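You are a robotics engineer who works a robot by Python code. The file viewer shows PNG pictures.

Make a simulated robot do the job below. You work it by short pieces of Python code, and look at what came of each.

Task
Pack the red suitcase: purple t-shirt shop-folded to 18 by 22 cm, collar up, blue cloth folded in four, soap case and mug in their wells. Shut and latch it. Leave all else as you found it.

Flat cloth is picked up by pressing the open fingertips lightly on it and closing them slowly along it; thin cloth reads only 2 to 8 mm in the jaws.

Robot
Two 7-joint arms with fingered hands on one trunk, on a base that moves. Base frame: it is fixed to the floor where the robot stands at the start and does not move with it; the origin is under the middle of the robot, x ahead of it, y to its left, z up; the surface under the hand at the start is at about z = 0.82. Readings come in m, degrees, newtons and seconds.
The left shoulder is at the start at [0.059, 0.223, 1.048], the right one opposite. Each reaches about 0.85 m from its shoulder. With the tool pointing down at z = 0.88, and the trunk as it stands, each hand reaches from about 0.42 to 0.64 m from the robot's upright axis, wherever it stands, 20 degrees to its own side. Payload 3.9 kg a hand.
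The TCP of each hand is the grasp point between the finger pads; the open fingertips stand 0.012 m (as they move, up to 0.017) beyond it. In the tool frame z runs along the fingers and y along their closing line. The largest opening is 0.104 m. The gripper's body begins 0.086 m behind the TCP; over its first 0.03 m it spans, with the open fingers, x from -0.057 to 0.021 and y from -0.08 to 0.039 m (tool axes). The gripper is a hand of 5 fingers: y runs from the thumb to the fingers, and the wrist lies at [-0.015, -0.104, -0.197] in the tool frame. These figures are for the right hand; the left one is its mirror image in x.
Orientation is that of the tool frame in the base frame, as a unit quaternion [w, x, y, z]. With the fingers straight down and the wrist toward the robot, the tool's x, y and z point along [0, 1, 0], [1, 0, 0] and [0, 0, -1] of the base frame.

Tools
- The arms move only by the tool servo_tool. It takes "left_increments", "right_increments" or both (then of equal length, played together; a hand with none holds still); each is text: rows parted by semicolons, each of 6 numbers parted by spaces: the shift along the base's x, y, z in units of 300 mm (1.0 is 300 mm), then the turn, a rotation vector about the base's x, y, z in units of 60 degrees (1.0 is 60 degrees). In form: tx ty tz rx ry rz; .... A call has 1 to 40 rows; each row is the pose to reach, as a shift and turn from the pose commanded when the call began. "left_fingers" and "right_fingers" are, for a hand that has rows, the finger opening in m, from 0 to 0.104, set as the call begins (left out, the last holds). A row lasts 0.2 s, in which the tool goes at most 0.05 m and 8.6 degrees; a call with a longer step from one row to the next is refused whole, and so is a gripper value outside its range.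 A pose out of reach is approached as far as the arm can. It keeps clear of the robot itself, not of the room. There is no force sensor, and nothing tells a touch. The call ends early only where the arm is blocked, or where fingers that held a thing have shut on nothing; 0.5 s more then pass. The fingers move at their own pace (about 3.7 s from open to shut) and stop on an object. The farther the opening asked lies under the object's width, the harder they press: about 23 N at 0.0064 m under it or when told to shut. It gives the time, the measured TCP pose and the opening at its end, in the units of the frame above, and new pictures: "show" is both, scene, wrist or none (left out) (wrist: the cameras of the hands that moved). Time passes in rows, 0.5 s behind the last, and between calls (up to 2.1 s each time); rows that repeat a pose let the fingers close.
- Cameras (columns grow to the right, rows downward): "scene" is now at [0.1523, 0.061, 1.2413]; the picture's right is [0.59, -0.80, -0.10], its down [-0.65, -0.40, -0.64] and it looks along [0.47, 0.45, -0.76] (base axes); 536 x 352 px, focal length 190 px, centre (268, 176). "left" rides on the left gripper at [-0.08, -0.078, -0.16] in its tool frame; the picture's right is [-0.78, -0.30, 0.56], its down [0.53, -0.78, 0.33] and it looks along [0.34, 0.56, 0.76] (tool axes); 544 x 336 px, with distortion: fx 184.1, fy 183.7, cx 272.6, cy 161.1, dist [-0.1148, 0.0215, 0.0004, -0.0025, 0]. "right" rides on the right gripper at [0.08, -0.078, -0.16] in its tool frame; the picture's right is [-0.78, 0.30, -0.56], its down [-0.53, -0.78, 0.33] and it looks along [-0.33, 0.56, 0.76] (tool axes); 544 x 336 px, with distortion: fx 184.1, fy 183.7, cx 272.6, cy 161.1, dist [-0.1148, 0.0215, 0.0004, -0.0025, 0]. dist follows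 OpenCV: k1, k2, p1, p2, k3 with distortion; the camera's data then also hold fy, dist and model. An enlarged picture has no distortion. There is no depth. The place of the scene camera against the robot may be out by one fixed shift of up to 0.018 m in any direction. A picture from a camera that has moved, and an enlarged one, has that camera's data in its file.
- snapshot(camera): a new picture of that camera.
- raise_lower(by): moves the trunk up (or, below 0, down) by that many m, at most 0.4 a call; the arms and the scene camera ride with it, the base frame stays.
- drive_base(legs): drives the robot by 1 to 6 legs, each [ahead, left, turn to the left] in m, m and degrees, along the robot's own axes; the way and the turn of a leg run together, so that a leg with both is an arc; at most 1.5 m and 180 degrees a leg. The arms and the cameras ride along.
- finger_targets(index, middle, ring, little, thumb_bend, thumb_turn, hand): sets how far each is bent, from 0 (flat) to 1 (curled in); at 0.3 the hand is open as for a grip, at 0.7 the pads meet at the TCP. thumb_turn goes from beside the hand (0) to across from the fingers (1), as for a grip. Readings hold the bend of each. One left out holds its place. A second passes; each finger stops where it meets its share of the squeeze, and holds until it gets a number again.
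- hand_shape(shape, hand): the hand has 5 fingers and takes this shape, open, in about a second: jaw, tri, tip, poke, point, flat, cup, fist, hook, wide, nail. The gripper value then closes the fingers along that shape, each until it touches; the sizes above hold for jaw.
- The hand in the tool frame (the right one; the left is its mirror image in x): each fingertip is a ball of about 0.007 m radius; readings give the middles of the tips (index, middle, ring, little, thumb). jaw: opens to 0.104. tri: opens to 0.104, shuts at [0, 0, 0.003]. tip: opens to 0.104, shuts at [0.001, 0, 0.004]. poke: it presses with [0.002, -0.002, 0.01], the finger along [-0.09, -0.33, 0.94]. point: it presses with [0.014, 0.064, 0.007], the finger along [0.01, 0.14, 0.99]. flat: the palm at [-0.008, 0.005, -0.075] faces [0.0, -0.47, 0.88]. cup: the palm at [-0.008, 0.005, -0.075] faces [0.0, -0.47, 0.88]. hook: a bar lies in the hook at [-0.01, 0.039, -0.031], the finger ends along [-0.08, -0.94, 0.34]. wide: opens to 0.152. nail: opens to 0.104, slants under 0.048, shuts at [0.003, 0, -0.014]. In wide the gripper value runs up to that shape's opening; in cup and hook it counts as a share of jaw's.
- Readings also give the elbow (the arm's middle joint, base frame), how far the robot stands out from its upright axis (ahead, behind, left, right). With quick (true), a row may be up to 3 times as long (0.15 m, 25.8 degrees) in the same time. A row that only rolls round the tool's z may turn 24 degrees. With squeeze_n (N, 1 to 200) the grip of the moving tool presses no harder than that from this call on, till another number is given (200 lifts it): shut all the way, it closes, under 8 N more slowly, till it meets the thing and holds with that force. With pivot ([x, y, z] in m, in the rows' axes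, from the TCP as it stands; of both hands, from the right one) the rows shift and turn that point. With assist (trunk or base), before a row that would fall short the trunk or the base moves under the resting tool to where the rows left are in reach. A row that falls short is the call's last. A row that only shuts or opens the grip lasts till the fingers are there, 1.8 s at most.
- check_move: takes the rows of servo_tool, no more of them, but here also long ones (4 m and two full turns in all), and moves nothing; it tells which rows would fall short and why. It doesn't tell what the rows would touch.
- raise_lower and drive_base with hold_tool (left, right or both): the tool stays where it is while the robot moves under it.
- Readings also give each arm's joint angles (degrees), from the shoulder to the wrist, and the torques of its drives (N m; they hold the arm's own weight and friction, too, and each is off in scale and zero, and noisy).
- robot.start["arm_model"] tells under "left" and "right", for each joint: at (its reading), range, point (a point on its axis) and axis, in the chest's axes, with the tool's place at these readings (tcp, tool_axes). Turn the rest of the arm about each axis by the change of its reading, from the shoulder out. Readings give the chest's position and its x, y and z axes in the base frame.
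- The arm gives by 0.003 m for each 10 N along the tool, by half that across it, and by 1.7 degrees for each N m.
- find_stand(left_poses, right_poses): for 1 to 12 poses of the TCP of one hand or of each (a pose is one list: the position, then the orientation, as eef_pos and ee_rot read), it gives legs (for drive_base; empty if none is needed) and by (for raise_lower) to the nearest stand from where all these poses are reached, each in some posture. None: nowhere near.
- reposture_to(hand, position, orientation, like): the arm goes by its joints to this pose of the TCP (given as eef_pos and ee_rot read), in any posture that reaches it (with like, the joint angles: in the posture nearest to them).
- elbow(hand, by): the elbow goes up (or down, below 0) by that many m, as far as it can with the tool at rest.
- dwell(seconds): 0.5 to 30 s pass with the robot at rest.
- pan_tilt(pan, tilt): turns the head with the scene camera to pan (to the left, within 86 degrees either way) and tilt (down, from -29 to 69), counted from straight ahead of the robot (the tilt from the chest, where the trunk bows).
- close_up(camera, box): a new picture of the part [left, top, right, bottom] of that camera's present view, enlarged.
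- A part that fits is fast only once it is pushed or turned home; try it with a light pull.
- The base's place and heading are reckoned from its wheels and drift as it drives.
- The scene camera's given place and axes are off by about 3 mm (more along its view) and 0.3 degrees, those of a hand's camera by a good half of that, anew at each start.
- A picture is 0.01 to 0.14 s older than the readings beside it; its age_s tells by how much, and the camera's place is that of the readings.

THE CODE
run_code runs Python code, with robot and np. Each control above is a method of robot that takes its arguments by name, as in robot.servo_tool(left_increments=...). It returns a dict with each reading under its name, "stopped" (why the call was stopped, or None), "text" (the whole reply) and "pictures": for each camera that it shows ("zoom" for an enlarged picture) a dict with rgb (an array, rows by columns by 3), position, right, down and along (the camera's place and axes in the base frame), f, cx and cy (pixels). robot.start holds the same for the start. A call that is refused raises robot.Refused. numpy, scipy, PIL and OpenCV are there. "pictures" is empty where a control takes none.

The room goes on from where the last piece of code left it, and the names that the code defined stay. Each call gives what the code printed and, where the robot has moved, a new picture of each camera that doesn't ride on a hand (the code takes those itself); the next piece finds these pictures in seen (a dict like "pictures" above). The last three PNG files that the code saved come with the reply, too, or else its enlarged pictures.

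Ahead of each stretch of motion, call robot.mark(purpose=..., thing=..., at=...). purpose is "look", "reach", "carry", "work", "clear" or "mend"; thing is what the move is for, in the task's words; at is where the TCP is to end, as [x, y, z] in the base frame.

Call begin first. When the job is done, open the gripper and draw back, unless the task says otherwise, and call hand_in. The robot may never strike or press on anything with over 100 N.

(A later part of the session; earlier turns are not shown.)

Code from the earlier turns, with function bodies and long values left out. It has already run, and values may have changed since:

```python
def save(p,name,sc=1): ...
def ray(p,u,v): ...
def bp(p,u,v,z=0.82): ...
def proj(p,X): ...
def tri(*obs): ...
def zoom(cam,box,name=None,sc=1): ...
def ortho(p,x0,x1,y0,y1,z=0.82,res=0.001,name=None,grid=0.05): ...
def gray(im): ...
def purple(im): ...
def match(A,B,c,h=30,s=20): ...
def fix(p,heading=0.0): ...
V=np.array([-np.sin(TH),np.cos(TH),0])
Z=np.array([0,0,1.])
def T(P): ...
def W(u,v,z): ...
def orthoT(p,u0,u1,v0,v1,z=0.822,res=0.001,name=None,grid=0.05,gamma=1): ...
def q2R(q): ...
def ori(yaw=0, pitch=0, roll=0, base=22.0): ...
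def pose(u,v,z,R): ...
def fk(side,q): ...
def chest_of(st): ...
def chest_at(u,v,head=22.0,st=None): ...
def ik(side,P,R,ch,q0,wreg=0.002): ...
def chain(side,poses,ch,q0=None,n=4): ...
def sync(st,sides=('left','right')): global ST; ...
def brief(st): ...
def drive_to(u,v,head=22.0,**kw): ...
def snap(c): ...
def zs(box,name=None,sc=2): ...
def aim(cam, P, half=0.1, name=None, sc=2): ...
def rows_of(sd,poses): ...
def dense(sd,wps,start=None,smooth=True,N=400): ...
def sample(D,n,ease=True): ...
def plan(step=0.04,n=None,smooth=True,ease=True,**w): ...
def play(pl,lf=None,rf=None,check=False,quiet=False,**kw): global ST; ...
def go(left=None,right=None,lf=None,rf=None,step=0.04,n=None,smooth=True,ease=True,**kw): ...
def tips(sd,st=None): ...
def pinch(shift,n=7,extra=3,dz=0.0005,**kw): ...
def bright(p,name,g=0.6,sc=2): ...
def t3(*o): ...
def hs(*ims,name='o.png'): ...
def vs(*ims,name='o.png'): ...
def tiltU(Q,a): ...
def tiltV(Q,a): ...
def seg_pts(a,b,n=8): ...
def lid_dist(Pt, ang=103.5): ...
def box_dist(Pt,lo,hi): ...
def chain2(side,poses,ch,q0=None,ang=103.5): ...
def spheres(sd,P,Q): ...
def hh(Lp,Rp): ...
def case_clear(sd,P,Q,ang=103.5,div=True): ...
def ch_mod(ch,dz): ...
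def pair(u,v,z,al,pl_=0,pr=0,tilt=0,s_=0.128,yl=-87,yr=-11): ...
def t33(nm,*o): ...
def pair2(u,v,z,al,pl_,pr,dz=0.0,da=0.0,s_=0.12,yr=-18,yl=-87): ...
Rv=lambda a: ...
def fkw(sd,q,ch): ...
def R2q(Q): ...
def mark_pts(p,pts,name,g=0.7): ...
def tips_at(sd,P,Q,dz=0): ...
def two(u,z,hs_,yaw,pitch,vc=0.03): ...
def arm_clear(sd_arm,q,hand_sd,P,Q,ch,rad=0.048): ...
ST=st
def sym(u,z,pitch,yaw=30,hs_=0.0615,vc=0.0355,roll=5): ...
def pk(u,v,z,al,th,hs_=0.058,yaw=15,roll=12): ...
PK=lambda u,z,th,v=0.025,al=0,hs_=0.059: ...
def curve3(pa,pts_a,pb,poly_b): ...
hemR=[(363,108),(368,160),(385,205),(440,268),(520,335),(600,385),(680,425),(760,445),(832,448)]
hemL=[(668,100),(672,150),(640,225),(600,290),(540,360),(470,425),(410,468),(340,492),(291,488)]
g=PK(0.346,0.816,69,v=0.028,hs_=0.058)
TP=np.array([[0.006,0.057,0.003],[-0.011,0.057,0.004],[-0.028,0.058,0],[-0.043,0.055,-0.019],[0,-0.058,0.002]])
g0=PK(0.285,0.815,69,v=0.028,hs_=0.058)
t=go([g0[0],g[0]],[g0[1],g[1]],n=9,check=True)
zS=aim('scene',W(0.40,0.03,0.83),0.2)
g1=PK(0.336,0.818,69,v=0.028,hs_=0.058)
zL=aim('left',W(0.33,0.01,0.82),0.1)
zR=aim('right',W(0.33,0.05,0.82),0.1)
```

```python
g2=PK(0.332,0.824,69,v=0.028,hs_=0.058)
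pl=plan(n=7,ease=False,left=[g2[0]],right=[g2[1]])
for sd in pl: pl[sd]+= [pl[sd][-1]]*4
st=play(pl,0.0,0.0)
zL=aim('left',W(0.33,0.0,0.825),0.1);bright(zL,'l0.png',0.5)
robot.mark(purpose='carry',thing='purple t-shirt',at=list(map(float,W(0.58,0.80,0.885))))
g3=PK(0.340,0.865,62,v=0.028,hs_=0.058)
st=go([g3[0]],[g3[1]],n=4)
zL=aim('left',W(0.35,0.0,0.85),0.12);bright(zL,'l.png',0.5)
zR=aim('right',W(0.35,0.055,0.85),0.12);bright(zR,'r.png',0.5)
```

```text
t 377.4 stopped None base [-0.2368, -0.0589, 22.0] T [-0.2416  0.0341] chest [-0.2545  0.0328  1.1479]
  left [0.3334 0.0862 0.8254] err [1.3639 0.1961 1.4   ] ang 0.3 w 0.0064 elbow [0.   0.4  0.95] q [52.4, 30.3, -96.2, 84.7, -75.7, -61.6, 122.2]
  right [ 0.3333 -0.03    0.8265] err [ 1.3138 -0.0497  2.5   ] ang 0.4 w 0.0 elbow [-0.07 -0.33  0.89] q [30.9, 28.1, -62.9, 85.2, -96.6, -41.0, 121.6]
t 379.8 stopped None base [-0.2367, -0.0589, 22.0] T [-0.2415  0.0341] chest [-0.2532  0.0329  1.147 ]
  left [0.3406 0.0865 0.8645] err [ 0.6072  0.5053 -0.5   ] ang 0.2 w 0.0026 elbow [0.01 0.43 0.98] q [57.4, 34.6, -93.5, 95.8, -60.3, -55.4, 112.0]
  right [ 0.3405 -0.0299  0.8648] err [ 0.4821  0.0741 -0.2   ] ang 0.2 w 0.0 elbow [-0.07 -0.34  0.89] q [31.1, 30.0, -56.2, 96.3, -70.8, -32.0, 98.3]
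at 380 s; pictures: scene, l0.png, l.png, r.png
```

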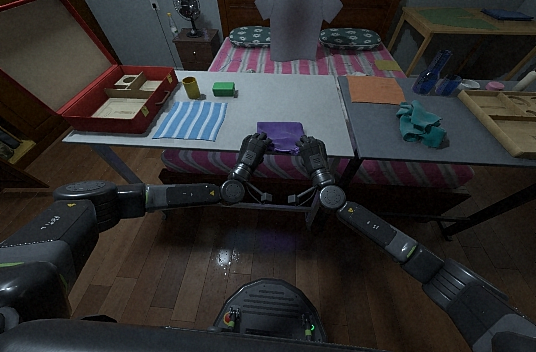

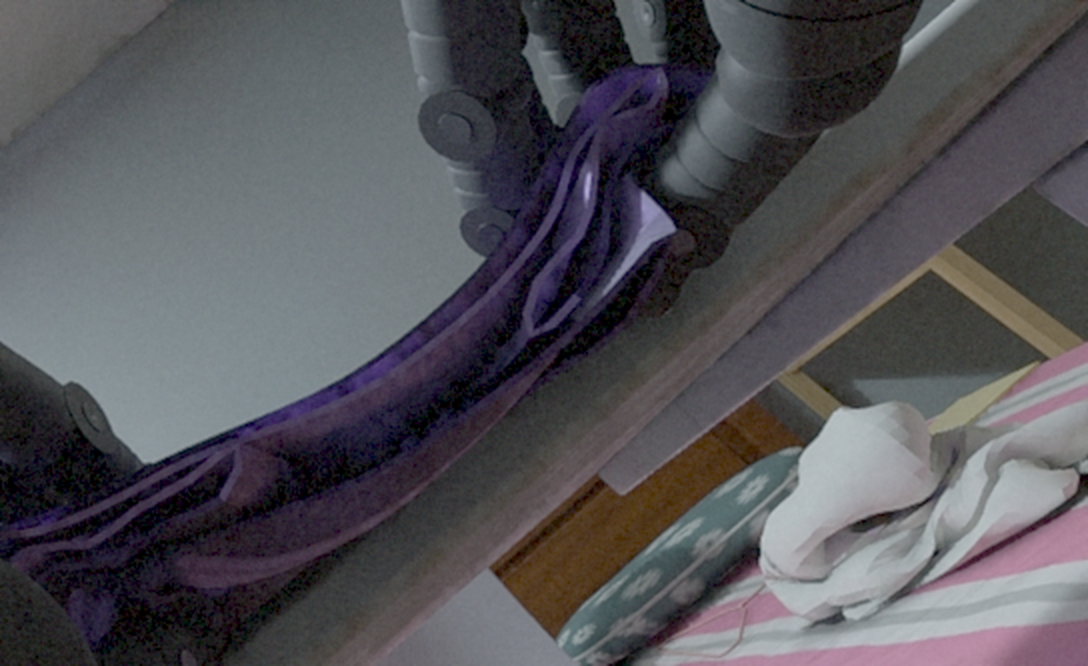

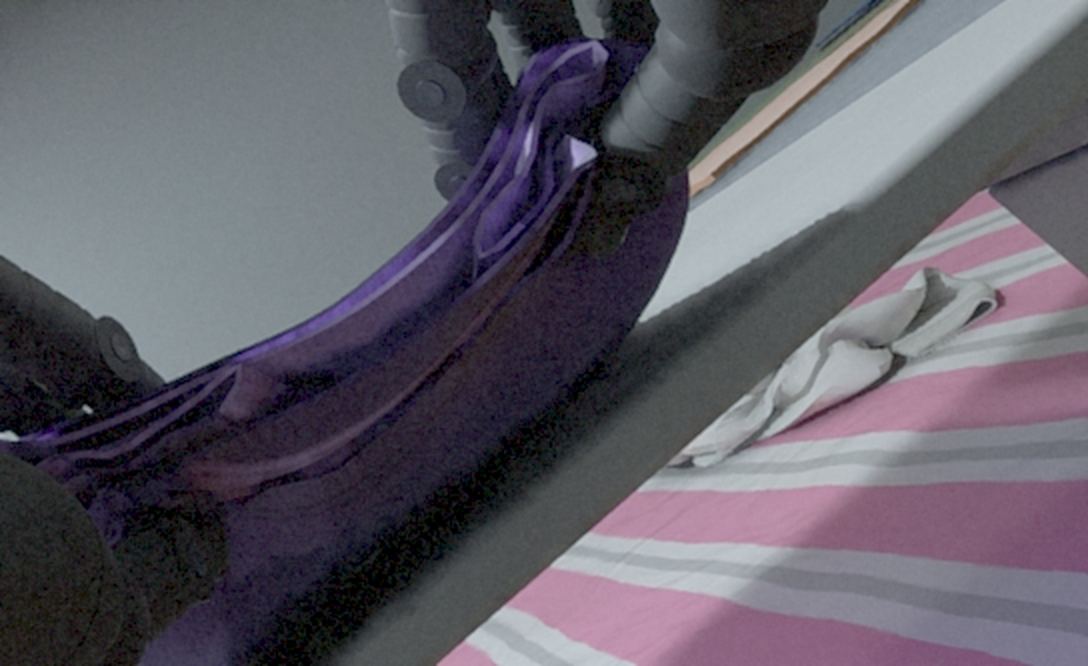

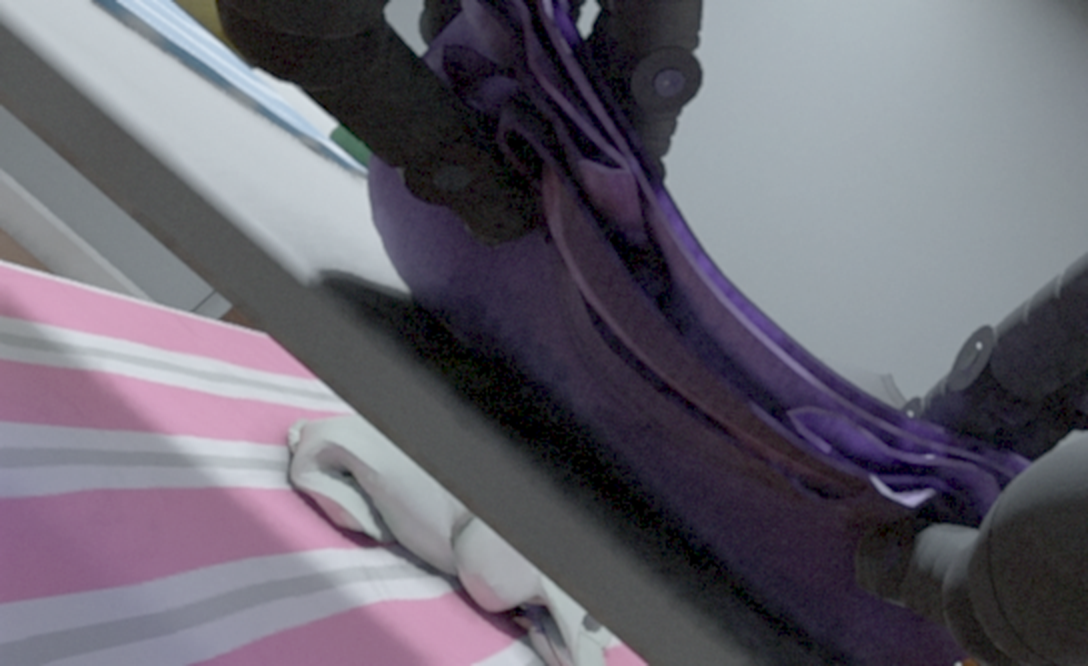

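```python
H=0.061
P_=[PK(0.375,0.935,45,v=0.028,hs_=H),PK(0.41,1.03,25,v=0.02,al=3,hs_=H),PK(0.385,1.11,15,v=-0.05,al=20,hs_=H),PK(0.32,1.14,14,v=-0.14,al=42,hs_=H)]
ch=chest_of(ST)
chain2('left',[p[0] for p in P_],ch);chain2('right',[p[1] for p in P_],ch)
t=go([p[0] for p in P_],[p[1] for p in P_],step=0.028,check=True)
if 'every row' in t: st=go([p[0] for p in P_],[p[1] for p in P_],step=0.028)
p=snap('scene');bright(p,'s.png',0.7)
bright(snap('left'),'l.png',0.55);bright(snap('right'),'r.png',0.55)
```

```text
left [0.375 0.089 0.935] q [ 78.  37. -96. 102. -18. -47.  97.] err 0.000 0.0 elbow [0.05 0.44 1.07] lid 0.58 case 0.41 table 0.25
left [0.407 0.081 1.03 ] q [ 99.  32. -95.  93.  38. -46.  71.] err 0.000 0.0 elbow [0.07 0.41 1.17] lid 0.60 case 0.45 table 0.35
left [0.364 0.007 1.11 ] q [110.  15. -91.  87.  53. -75.  82.] err 0.000 0.0 elbow [0.09 0.32 1.23] lid 0.68 case 0.52 table 0.47
left [ 0.279 -0.095  1.14 ] q [ 117.  -10.  -89.   74.   59. -102.  104.] err 0.000 0.0 elbow [0.08 0.18 1.27] lid 0.83 case 0.64 table 0.53
right [ 0.375 -0.033  0.935] q [ 58.  37. -71. 103. -14. -42.  74.] err 0.000 0.0 elbow [ 0.01 -0.37  0.99] lid 1.02 case 0.74 table 0.25
right [ 0.413 -0.041  1.03 ] q [ 81.  34. -69.  91.  44. -48.  42.] err 0.000 0.0 elbow [ 0.06 -0.36  1.09] lid 1.05 case 0.77 table 0.35
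right [ 0.406 -0.107  1.11 ] q [ 86.  33. -53.  72.  83. -65.  -4.] err 0.000 0.0 elbow [ 0.07 -0.36  1.12] lid 1.16 case 0.90 table 0.40
right [ 0.361 -0.185  1.14 ] q [ 89.  36. -43.  58. 102. -86. -35.] err 0.000 0.0 elbow [ 0.06 -0.37  1.14] lid 1.25 case 1.00 table 0.42
every row is in reach
t 384.8 stopped None base [-0.2368, -0.0589, 22.0] T [-0.2416  0.0341] chest [-0.2523  0.0304  1.1475]
  left [ 0.2799 -0.0954  1.1397] err [ 0.7579 -0.7473 -0.3   ] ang 0.2 w 0.0 elbow [0.08 0.18 1.27] q [117.1, -10.2, -89.1, 74.7, 59.1, -102.2, 104.3]
  right [ 0.3616 -0.186   1.1396] err [ 0.7393 -0.6522 -0.4   ] ang 0.2 w 0.0 elbow [ 0.05 -0.39  1.16] q [95.3, 40.2, -59.6, 58.6, 113.7, -79.6, -36.5]
at 386 s; pictures: scene, s.png, l.png, r.png
```

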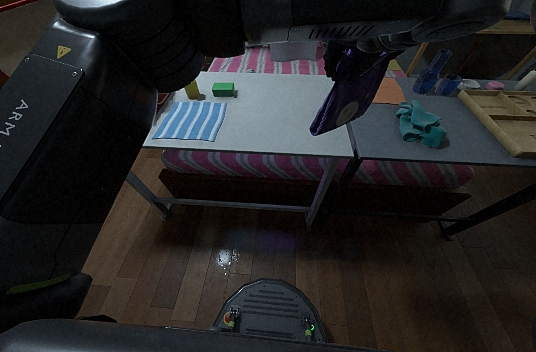

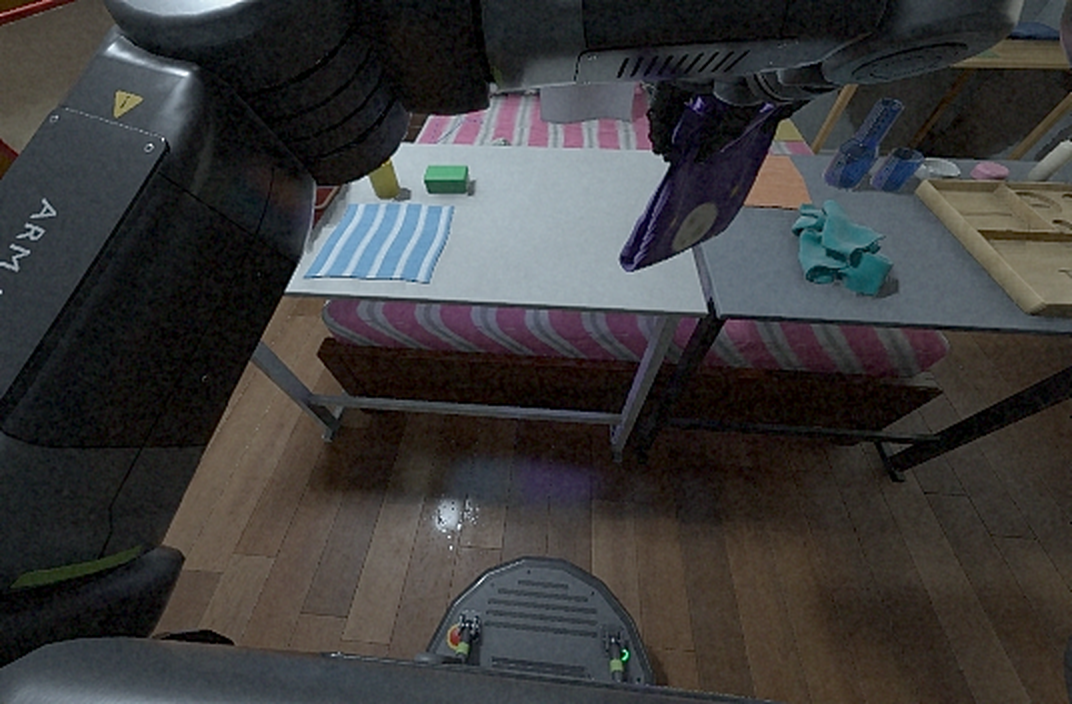

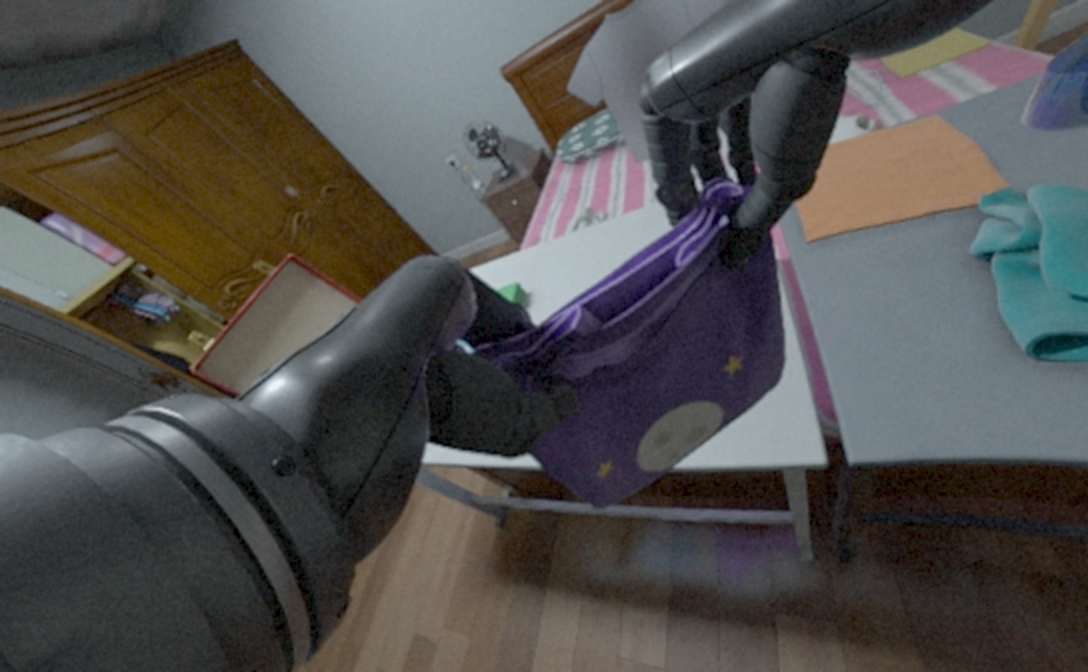

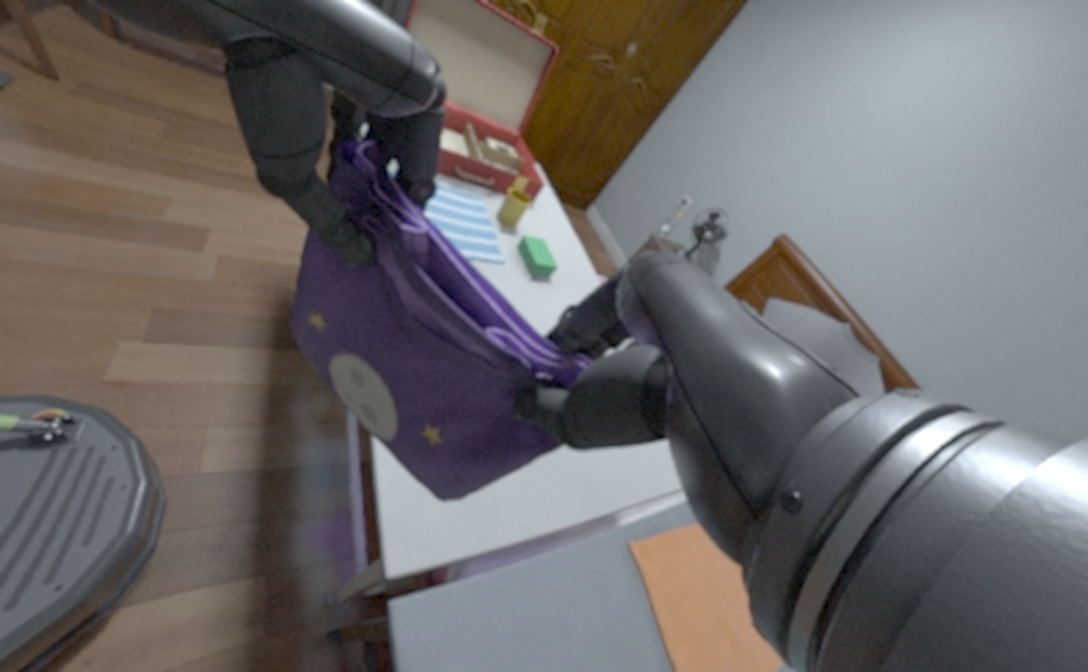

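```python
pL=snap('left');pR=snap('right')
print('bottom corners');t3((pL,600,507),(pR,293,325));t3((pL,782,375),(pR,445,498))
robot.mark(purpose='carry',thing='purple t-shirt',at=list(map(float,W(0.58,0.80,0.885))))
st=drive_to(0.07,0.40,68.0);brief(st)
p=snap('scene');bright(p,'s.png',0.7)
pL=snap('left');pR=snap('right');bright(pL,'l.png',0.6);bright(pR,'r.png',0.6)
```

```text
bottom corners
[ 0.2513 -0.0771  1.0336] [0.0029 0.0029]
[ 0.3564 -0.2024  1.0064] [0.0009 0.0009]
t 391.9 stopped None base [-0.0925, 0.3901, 68.2] T [0.0604 0.3963] chest [0.0578 0.3876 1.1474]
  left [0.5172 0.6844 1.1391] err [0. 0. 0.] ang 0.0 w 0.0 elbow [0.18 0.73 1.27] q [117.1, -10.1, -89.1, 74.8, 59.2, -102.1, 104.3]
  right [0.6393 0.6803 1.1386] err [0. 0. 0.] ang 0.0 w 0.0 elbow [0.57 0.31 1.16] q [95.2, 40.1, -59.6, 58.6, 113.7, -79.6, -36.5]
at 393 s; pictures: scene, s.png, l.png, r.png
```

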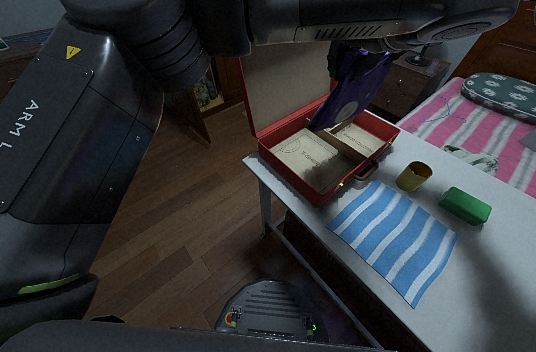

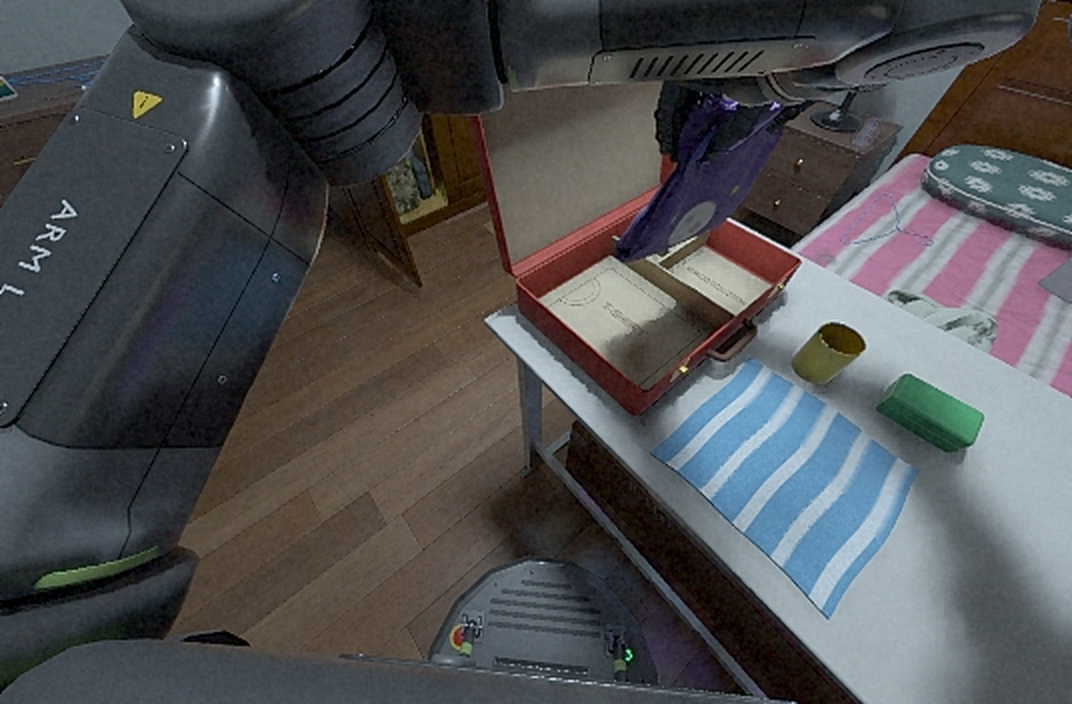

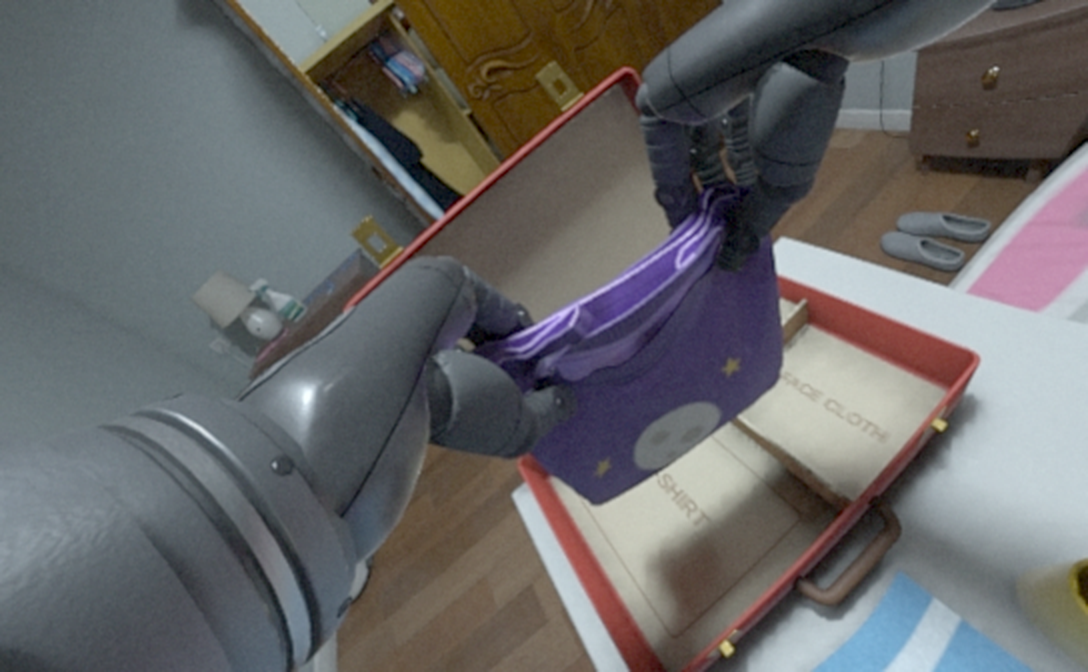

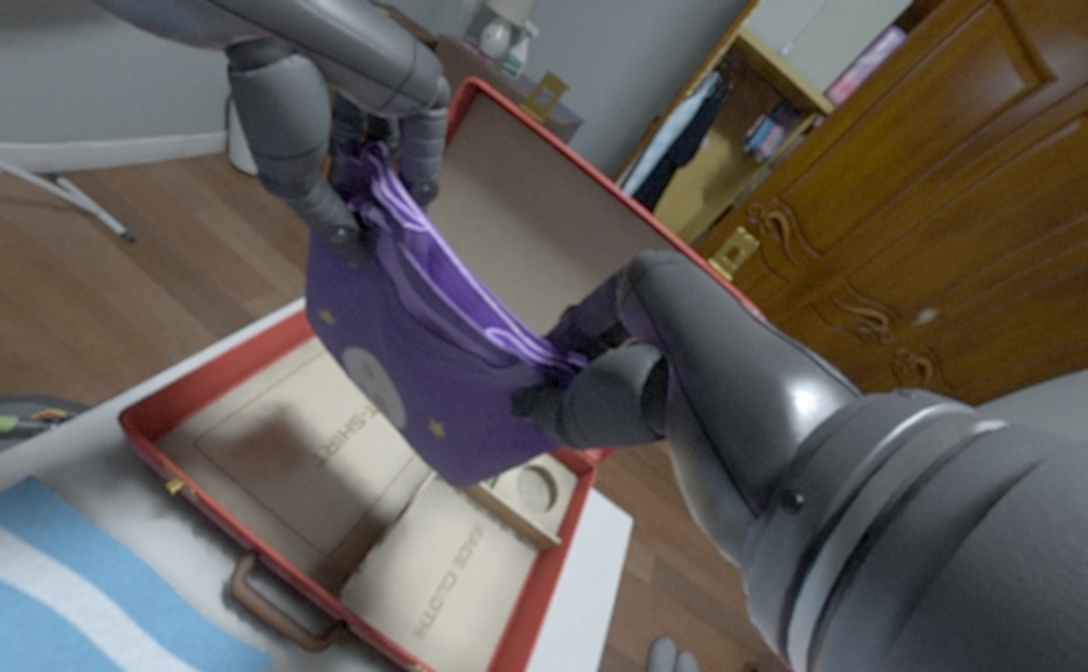

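```python
pS=p
print('A near-front');t3((pS,640,387),(pR,121,415))
print('B far-front');t3((pS,801,260),(pL,978,355))
print('C near-hinge');t3((pS,517,279),(pL,519,462))
print('stud near');t3((pS,683,370),(pL,727,648),(pR,175,487))
print('stud far');t3((pS,783,287),(pL,939,424))
print('print fn');t3((pL,676,637),(pR,195,445))
print('print ff');t3((pL,800,517),(pR,325,556))
print('lid top near');t3((pL,347,303),(pR,467,78))
print('hasp near');t3((pL,376,241),(pR,544,98));print('hasp far');t3((pL,558,87),(pR,734,252))
print('bottom L');t3((pS,625,260),(pL,598,503))
z=aim('scene',W(0.56,0.72,0.9),0.26);bright(z,'s.png',0.7)
orthoT(z,0.36,0.86,0.53,0.92,z=0.898,res=0.0005,name='o.png',gamma=0.7)
orthoT(z,0.36,0.86,0.53,0.92,z=0.825,res=0.0005,name='o2.png',gamma=0.7)
```

```text
A near-front
[0.4072 0.591  0.9025] [0.0012 0.0012]
B far-front
[0.8011 0.59   0.9062] [0.002 0.002]
C near-hinge
[0.4036 0.8528 0.9077] [0.0004 0.0004]
stud near
[0.4788 0.5782 0.8934] [0.0026 0.0017 0.0019]
stud far
[0.731  0.5786 0.8965] [0.0038 0.0038]
print fn
[0.4333 0.6194 0.8262] [0.0013 0.0013]
print ff
[0.6038 0.6209 0.8275] [0.0002 0.0002]
lid top near
[0.4201 0.8916 1.1841] [0.0015 0.0015]
hasp near
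[0.468  0.9709 1.1938] [0.001 0.001]
hasp far
[0.7421 0.9877 1.1928] [0.0024 0.0024]
bottom L
[0.4761 0.7005 0.9994] [0.0076 0.0076]
at 395 s; pictures: s.png, o.png, o2.png
```

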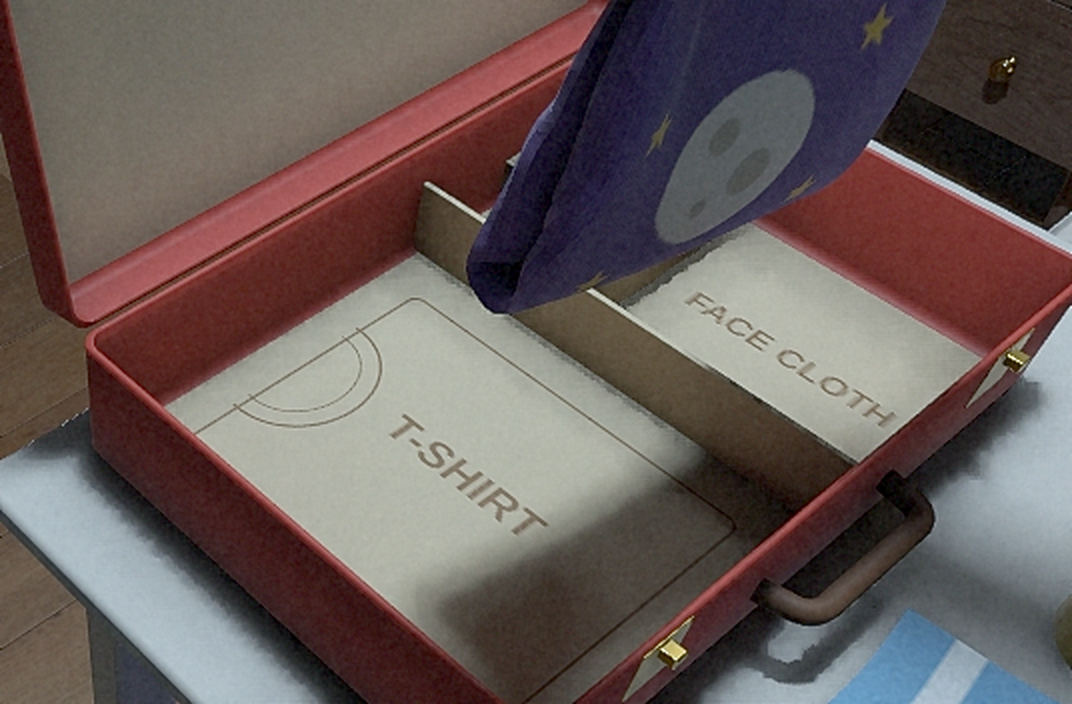

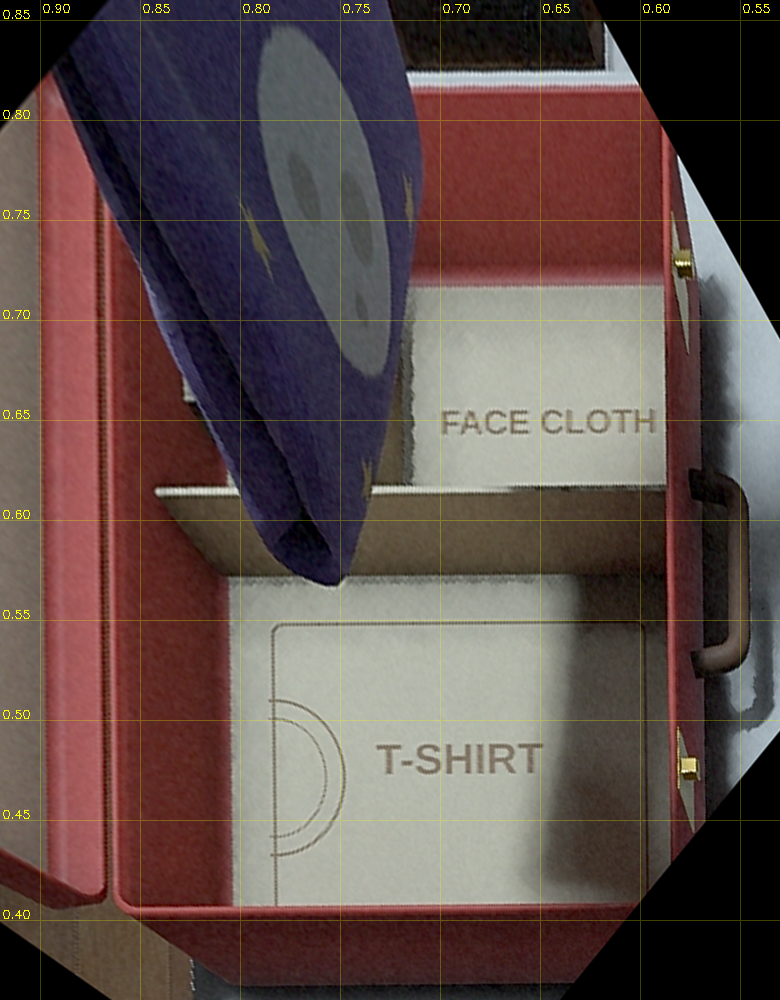

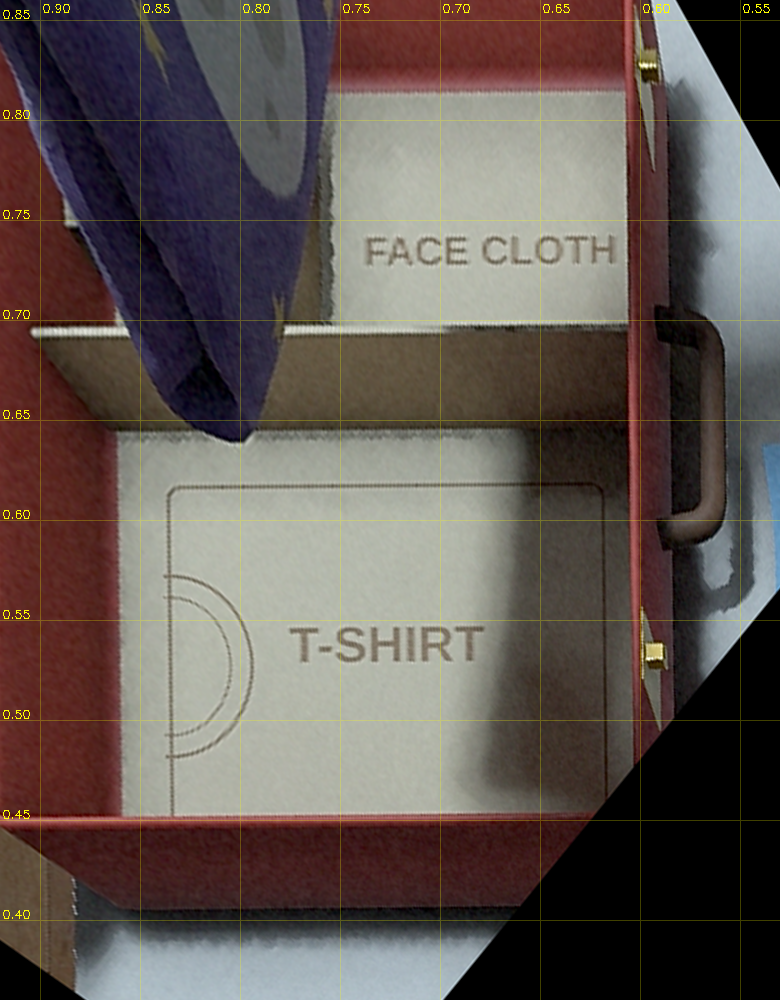

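```python
o,d=ray(z,495/2,312/2);o=T(o);d=T(d);print([(o+d*(u-o[0])/d[0]).round(3) for u in (0.48,0.49,0.50)])
zL=zoom('left',[250,150,500,335]);bright(zL,'l.png',0.7)
zR=zoom('right',[50,140,310,335]);bright(zR,'r.png',0.7)
```

```text
[array([0.48 , 0.694, 0.988]), array([0.49 , 0.701, 0.977]), array([0.5  , 0.707, 0.967])]
at 398 s; pictures: l.png, r.png
```

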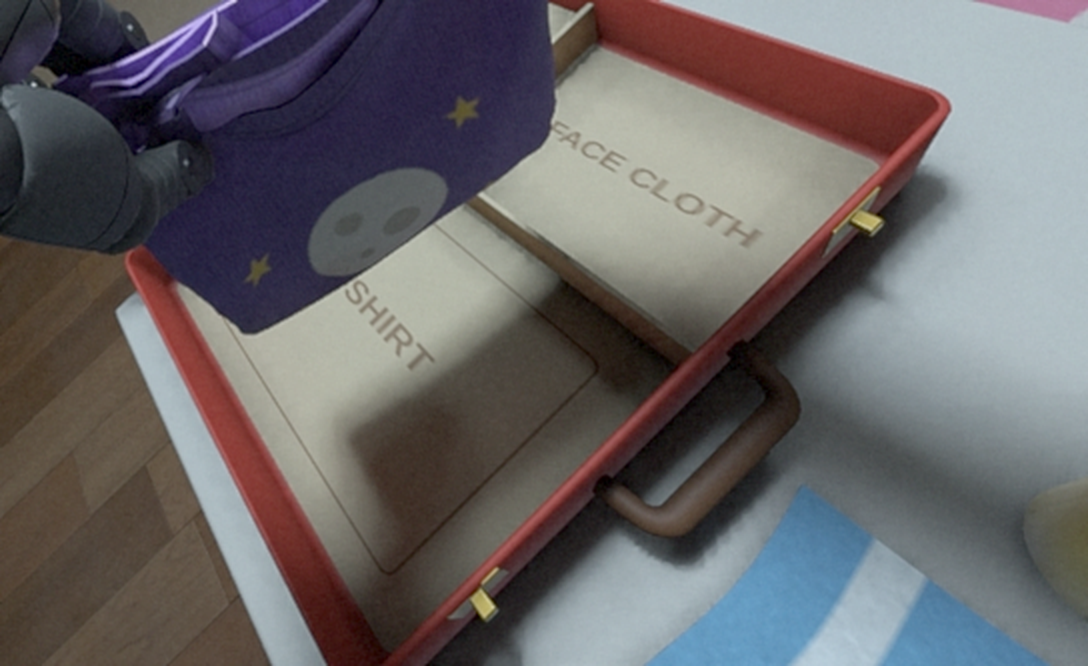

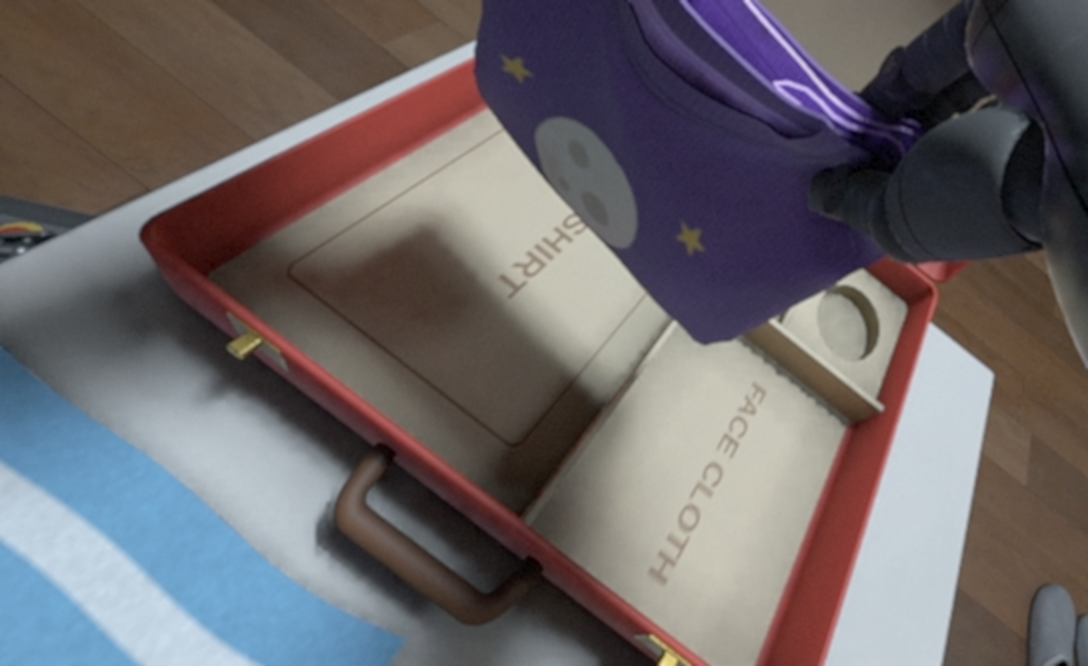

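```python
print('print fn');t3((zL,391,574),(zR,288,271))
print('print ff');t3((zL,598,368),(zR,515,445))
print('stud near tip');t3((zL,490,612),(zR,234,350),(z,678,657))
print('div front top');t3((zL,694,353),(zR,527,521),(z,857,463))
print('star L');t3((zL,258,270),(zR,515,68),(z,659,135))
print('star R');t3((zL,463,111),(zR,690,238),(z,877,27))
print('crater');t3((zL,402,220),(zR,594,209),(z,748,171))
print('far-front rim');t3((zL,946,103),(pS,801,260))
for x,y in [(126,265),(330,664)]: print('near wall outer top',T(bp(zL,x/2,y/2,0.90)).round(3))
for x,y in [(143,232),(470,60)]: print('near wall top R',T(bp(zR,x/2,y/2,0.90)).round(3))
for x,y in [(935,288),(880,258)]: print('hinge wall top R',T(bp(zR,x/2,y/2,0.90)).round(3))
for x,y in [(212,272),(487,110),(775,664),(848,425)]: print('floor edges R',T(bp(zR,x/2,y/2,0.825)).round(3))
for x,y in [(389,650),(597,44),(880,163)]: print('floor edges L',T(bp(zL,x/2,y/2,0.825)).round(3))
print('bottom',[T(bp(zL,250/2,333/2,zz)).round(3) for zz in (0.97,0.99)],[T(bp(zR,703/2,343/2,zz)).round(3) for zz in (0.97,0.99)])
```

```text
print fn
[0.4362 0.6181 0.8365] [0.0016 0.0016]
print ff
[0.6059 0.6228 0.8205] [0.001 0.001]
stud near tip
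[0.4784 0.5752 0.8951] [0.0007 0.0016 0.0022]
div front top
[0.6358 0.5923 0.8802] [0.0022 0.002  0.001 ]
star L
[0.5075 0.671  1.0672] [0.0017 0.0029 0.0032]
star R
[0.6093 0.6591 1.0716] [0.0025 0.0026 0.0032]
crater
[0.5669 0.6644 1.0293] [0.0021 0.0028 0.0036]
far-front rim
[0.7974 0.589  0.9085] [0.0017 0.0017]
near wall outer top [0.398 0.854 0.9  ]
near wall outer top [0.403 0.598 0.9  ]
near wall top R [0.407 0.588 0.9  ]
near wall top R [0.401 0.759 0.9  ]
hinge wall top R [0.806 0.867 0.9  ]
hinge wall top R [0.746 0.854 0.9  ]
floor edges R [0.407 0.601 0.825]
floor edges R [0.406 0.776 0.825]
floor edges R [0.818 0.617 0.825]
floor edges R [0.806 0.759 0.825]
floor edges L [0.41  0.597 0.825]
floor edges L [0.804 0.76  0.825]
floor edges L [0.804 0.601 0.825]
bottom [array([0.47 , 0.705, 0.97 ]), array([0.474, 0.695, 0.99 ])] [array([0.651, 0.677, 0.97 ]), array([0.648, 0.668, 0.99 ])]
at 398 s; pictures: none, as the robot has not moved
```

```python
WALLS={'near':([0.402,0.586,0.82],[0.407,0.864,0.903]),'far':([0.804,0.586,0.82],[0.81,0.864,0.903]),'front':([0.402,0.586,0.82],[0.81,0.594,0.903]),'back':([0.402,0.858,0.82],[0.81,0.864,0.903]),'div':([0.636,0.586,0.82],[0.642,0.864,0.878]),'div2':([0.64,0.755,0.82],[0.81,0.76,0.878])}
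def case_clear(sd,P,Q,ang=103.5,lim=0.02,open_=0.0):
    c,r=spheres(sd,P,Q)
    if open_:
        yy=Q.apply([0,1,0]);c=c.copy();c[1]+=yy*open_/2;c[2]+=yy*open_/3;c[3]+=yy*open_/3;c[6]-=yy*open_/4
    c=T(c);out={}
    for k,(lo,hi) in WALLS.items():
        d=[box_dist(p,lo,hi)-x for p,x in zip(c,r)]
        if min(d)<lim: out[k]=(float(round(min(d),3)),int(np.argmin(d)))
    d=[lid_dist(p,ang)-x for p,x in zip(c,r)]
    if min(d)<0.04: out['lid']=(float(round(min(d),3)),int(np.argmin(d)))
    return out
def well(v,z,th,dz=0.0,dv=0.0,u=0.523):
    L,R=pk(u,v,z,90,th,hs_=0.061,yaw=17,roll=11)
    return (L[0]-dz/2*Z-dv/2*V,L[1]),(R[0]+dz/2*Z+dv/2*V,R[1])
Wp=[well(0.632,1.10,10,dz=0.011,u=0.526),well(0.625,1.03,4,dz=0.011,u=0.524),well(0.645,0.998,0,dz=0.011),well(0.70,0.955,-3,dz=0.008,dv=0.006),well(0.752,0.912,-6,dz=0.003,dv=0.01),well(0.778,0.889,-8,dv=0.012)]
ch=chest_of(ST)
chain2('left',[p[0] for p in Wp],ch);chain2('right',[p[1] for p in Wp],ch)
for p_ in Wp[-2:]: print(hh(*p_)[0],case_clear('left',*p_[0],open_=0.03),case_clear('right',*p_[1],open_=0.03))
t=go([p[0] for p in Wp],[p[1] for p in Wp],step=0.02,check=True)
```

```text
left [0.465 0.632 1.094] q [ 114.   -9.  -88.   89.   63. -110.  119.] err 0.000 0.0 elbow [0.19 0.74 1.26] lid 0.30 case 0.37 table 0.44
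left [0.463 0.625 1.024] q [ 106.   -8.  -91.   93.   61. -106.  125.] err 0.000 0.0 elbow [0.19 0.75 1.22] lid 0.28 case 0.31 table 0.38
left [0.462 0.645 0.992] q [ 102.   -3.  -92.   95.   60. -102.  125.] err 0.000 0.0 elbow [0.18 0.77 1.19] lid 0.27 case 0.28 table 0.36
left [0.462 0.697 0.951] q [ 98.   4. -95.  95.  56. -94. 122.] err 0.000 0.0 elbow [0.15 0.81 1.17] lid 0.25 case 0.24 table 0.32
left [0.462 0.747 0.911] q [ 94.  10. -98.  92.  54. -85. 117.] err 0.000 0.0 elbow [0.12 0.83 1.14] lid 0.22 case 0.21 table 0.28
left [0.462 0.772 0.889] q [ 92.  12. -98.  89.  53. -80. 114.] err 0.000 0.0 elbow [0.11 0.84 1.13] lid 0.20 case 0.19 table 0.27
right [0.587 0.632 1.106] q [ 90.  51. -60.  81. 114. -76. -28.] err 0.000 0.0 elbow [0.57 0.25 1.14] lid 0.44 case 0.37 table 0.32
right [0.585 0.625 1.036] q [ 85.  52. -64.  83. 111. -74. -28.] err 0.000 0.0 elbow [0.57 0.24 1.12] lid 0.41 case 0.32 table 0.30
right [0.584 0.645 1.004] q [ 84.  47. -67.  79. 109. -75. -28.] err 0.000 0.0 elbow [0.57 0.27 1.11] lid 0.38 case 0.29 table 0.29
right [0.584 0.703 0.959] q [ 84.  36. -70.  66. 105. -73. -31.] err 0.000 0.0 elbow [0.56 0.34 1.1 ] lid 0.30 case 0.24 table 0.28
right [0.584 0.757 0.914] q [ 84.  22. -72.  46. 104. -73. -38.] err 0.000 0.0 elbow [0.53 0.41 1.1 ] lid 0.23 case 0.20 table 0.28
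right [0.584 0.784 0.889] q [ 84.  11. -73.  27. 104. -75. -46.] err 0.000 0.0 elbow [0.5  0.46 1.1 ] lid 0.19 case 0.19 table 0.27
0.026 {'near': (0.016, 1)} {}
0.027 {'near': (0.011, 3), 'lid': (0.031, 2)} {'back': (0.01, 2), 'div': (0.014, 1), 'lid': (0.019, 2)}
every row is in reach
at 400 s; pictures: scene
```

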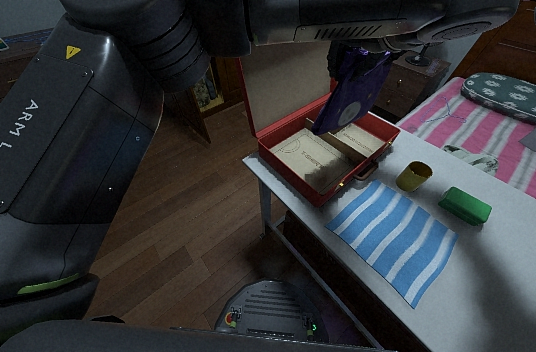

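```python
robot.mark(purpose='carry',thing='purple t-shirt',at=list(map(float,Wp[-1][1][0])))
st=go([p[0] for p in Wp[:2]],[p[1] for p in Wp[:2]],step=0.02)
z=aim('scene',W(0.54,0.68,0.9),0.24);bright(z,'s.png',0.7)
bright(snap('left'),'l.png',0.6);bright(snap('right'),'r.png',0.6)
```

```text
t 403.3 stopped None base [-0.0925, 0.3901, 68.2] T [0.0604 0.3963] chest [0.0573 0.3863 1.1474]
  left [0.463  0.6251 1.025 ] err [-0.0277  0.0837  0.5   ] ang 0.3 w 0.0 elbow [0.18 0.75 1.24] q [111.3, -8.2, -95.2, 93.0, 66.6, -101.4, 127.5]
  right [0.5843 0.625  1.036 ] err [-0.7123  0.0346  0.5   ] ang 0.2 w 0.0 elbow [0.57 0.24 1.12] q [84.7, 52.0, -63.4, 83.6, 111.4, -74.3, -28.3]
at 403 s; pictures: scene, s.png, l.png, r.png
```

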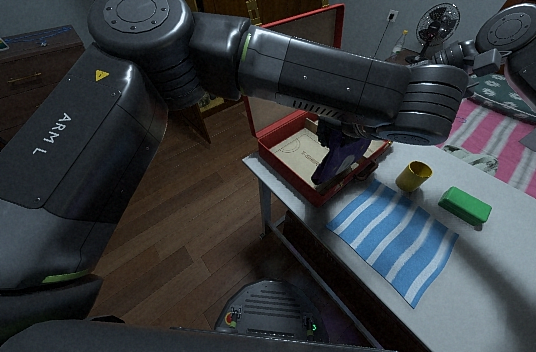

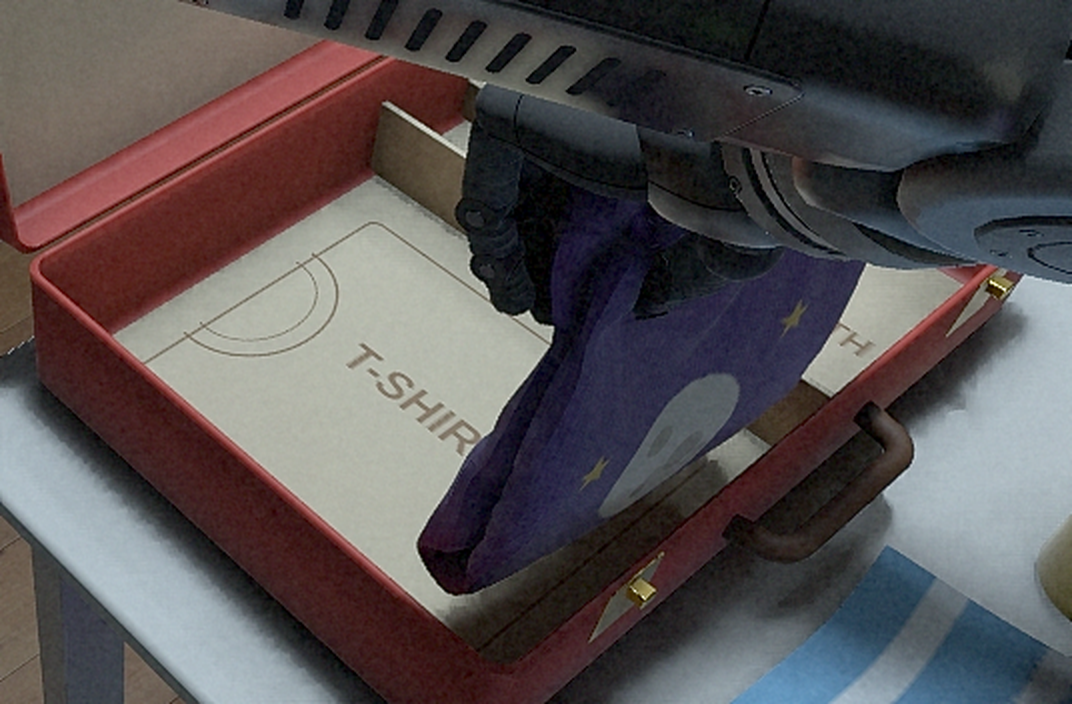

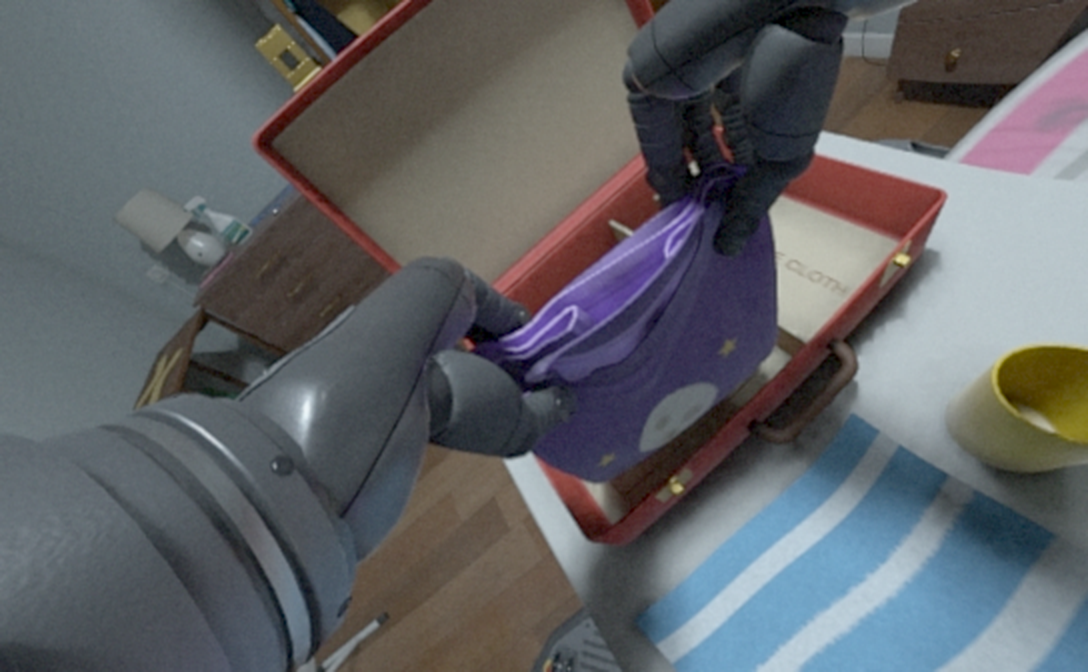

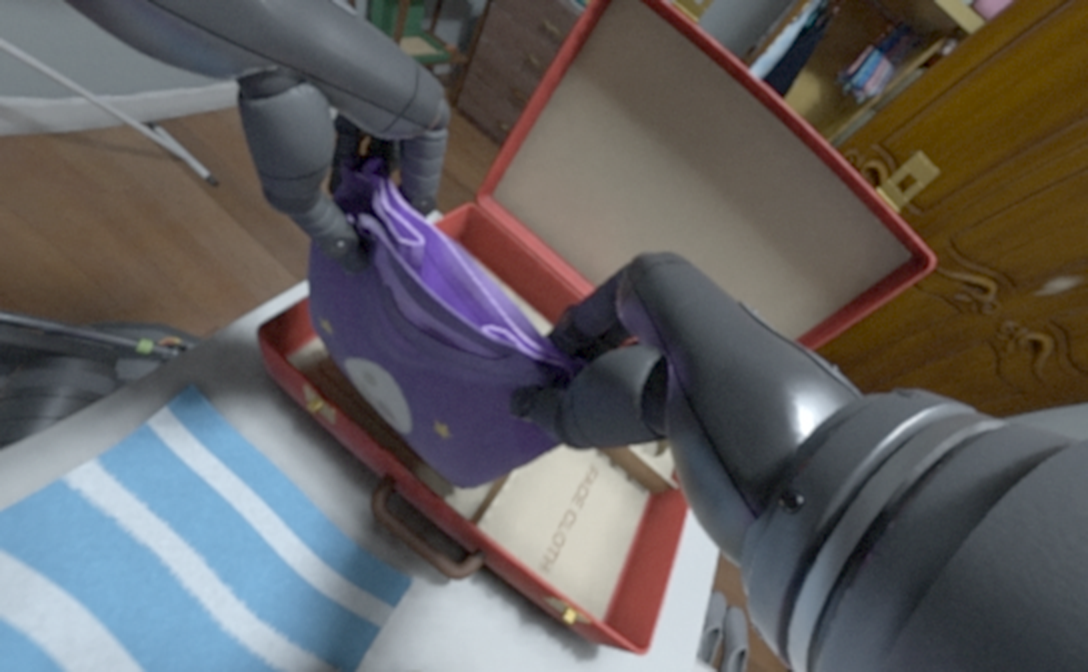

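```python
for x,y in [(460,595),(418,545)]:
    o,d=ray(z,x/2,y/2);o=T(o);d=T(d);print([(o+d*(u-o[0])/d[0]).round(3) for u in (0.42,0.43,0.44)])
pL=snap('left');pR=snap('right')
t3((z,595,472),(pL,607,459),(pR,326,326));t3((z,794,318),(pL,729,347),(pR,442,430))
print([T(bp(pL,597/2,482/2,zz)).round(3) for zz in (0.86,0.88)],[T(bp(pR,462/2,487/2,zz)).round(3) for zz in (0.86,0.88)])
```

```text
[array([0.42 , 0.615, 0.902]), array([0.43 , 0.62 , 0.887]), array([0.44 , 0.625, 0.872])]
[array([0.42 , 0.638, 0.909]), array([0.43 , 0.644, 0.894]), array([0.44 , 0.65 , 0.879])]
[0.4575 0.6039 0.9575] [0.0017 0.0016 0.0022]
[0.5601 0.6005 0.9683] [0.0018 0.0023 0.0022]
[array([0.424, 0.632, 0.86 ]), array([0.428, 0.625, 0.88 ])] [array([0.608, 0.616, 0.86 ]), array([0.605, 0.61 , 0.88 ])]
at 403 s; pictures: none, as the robot has not moved
```

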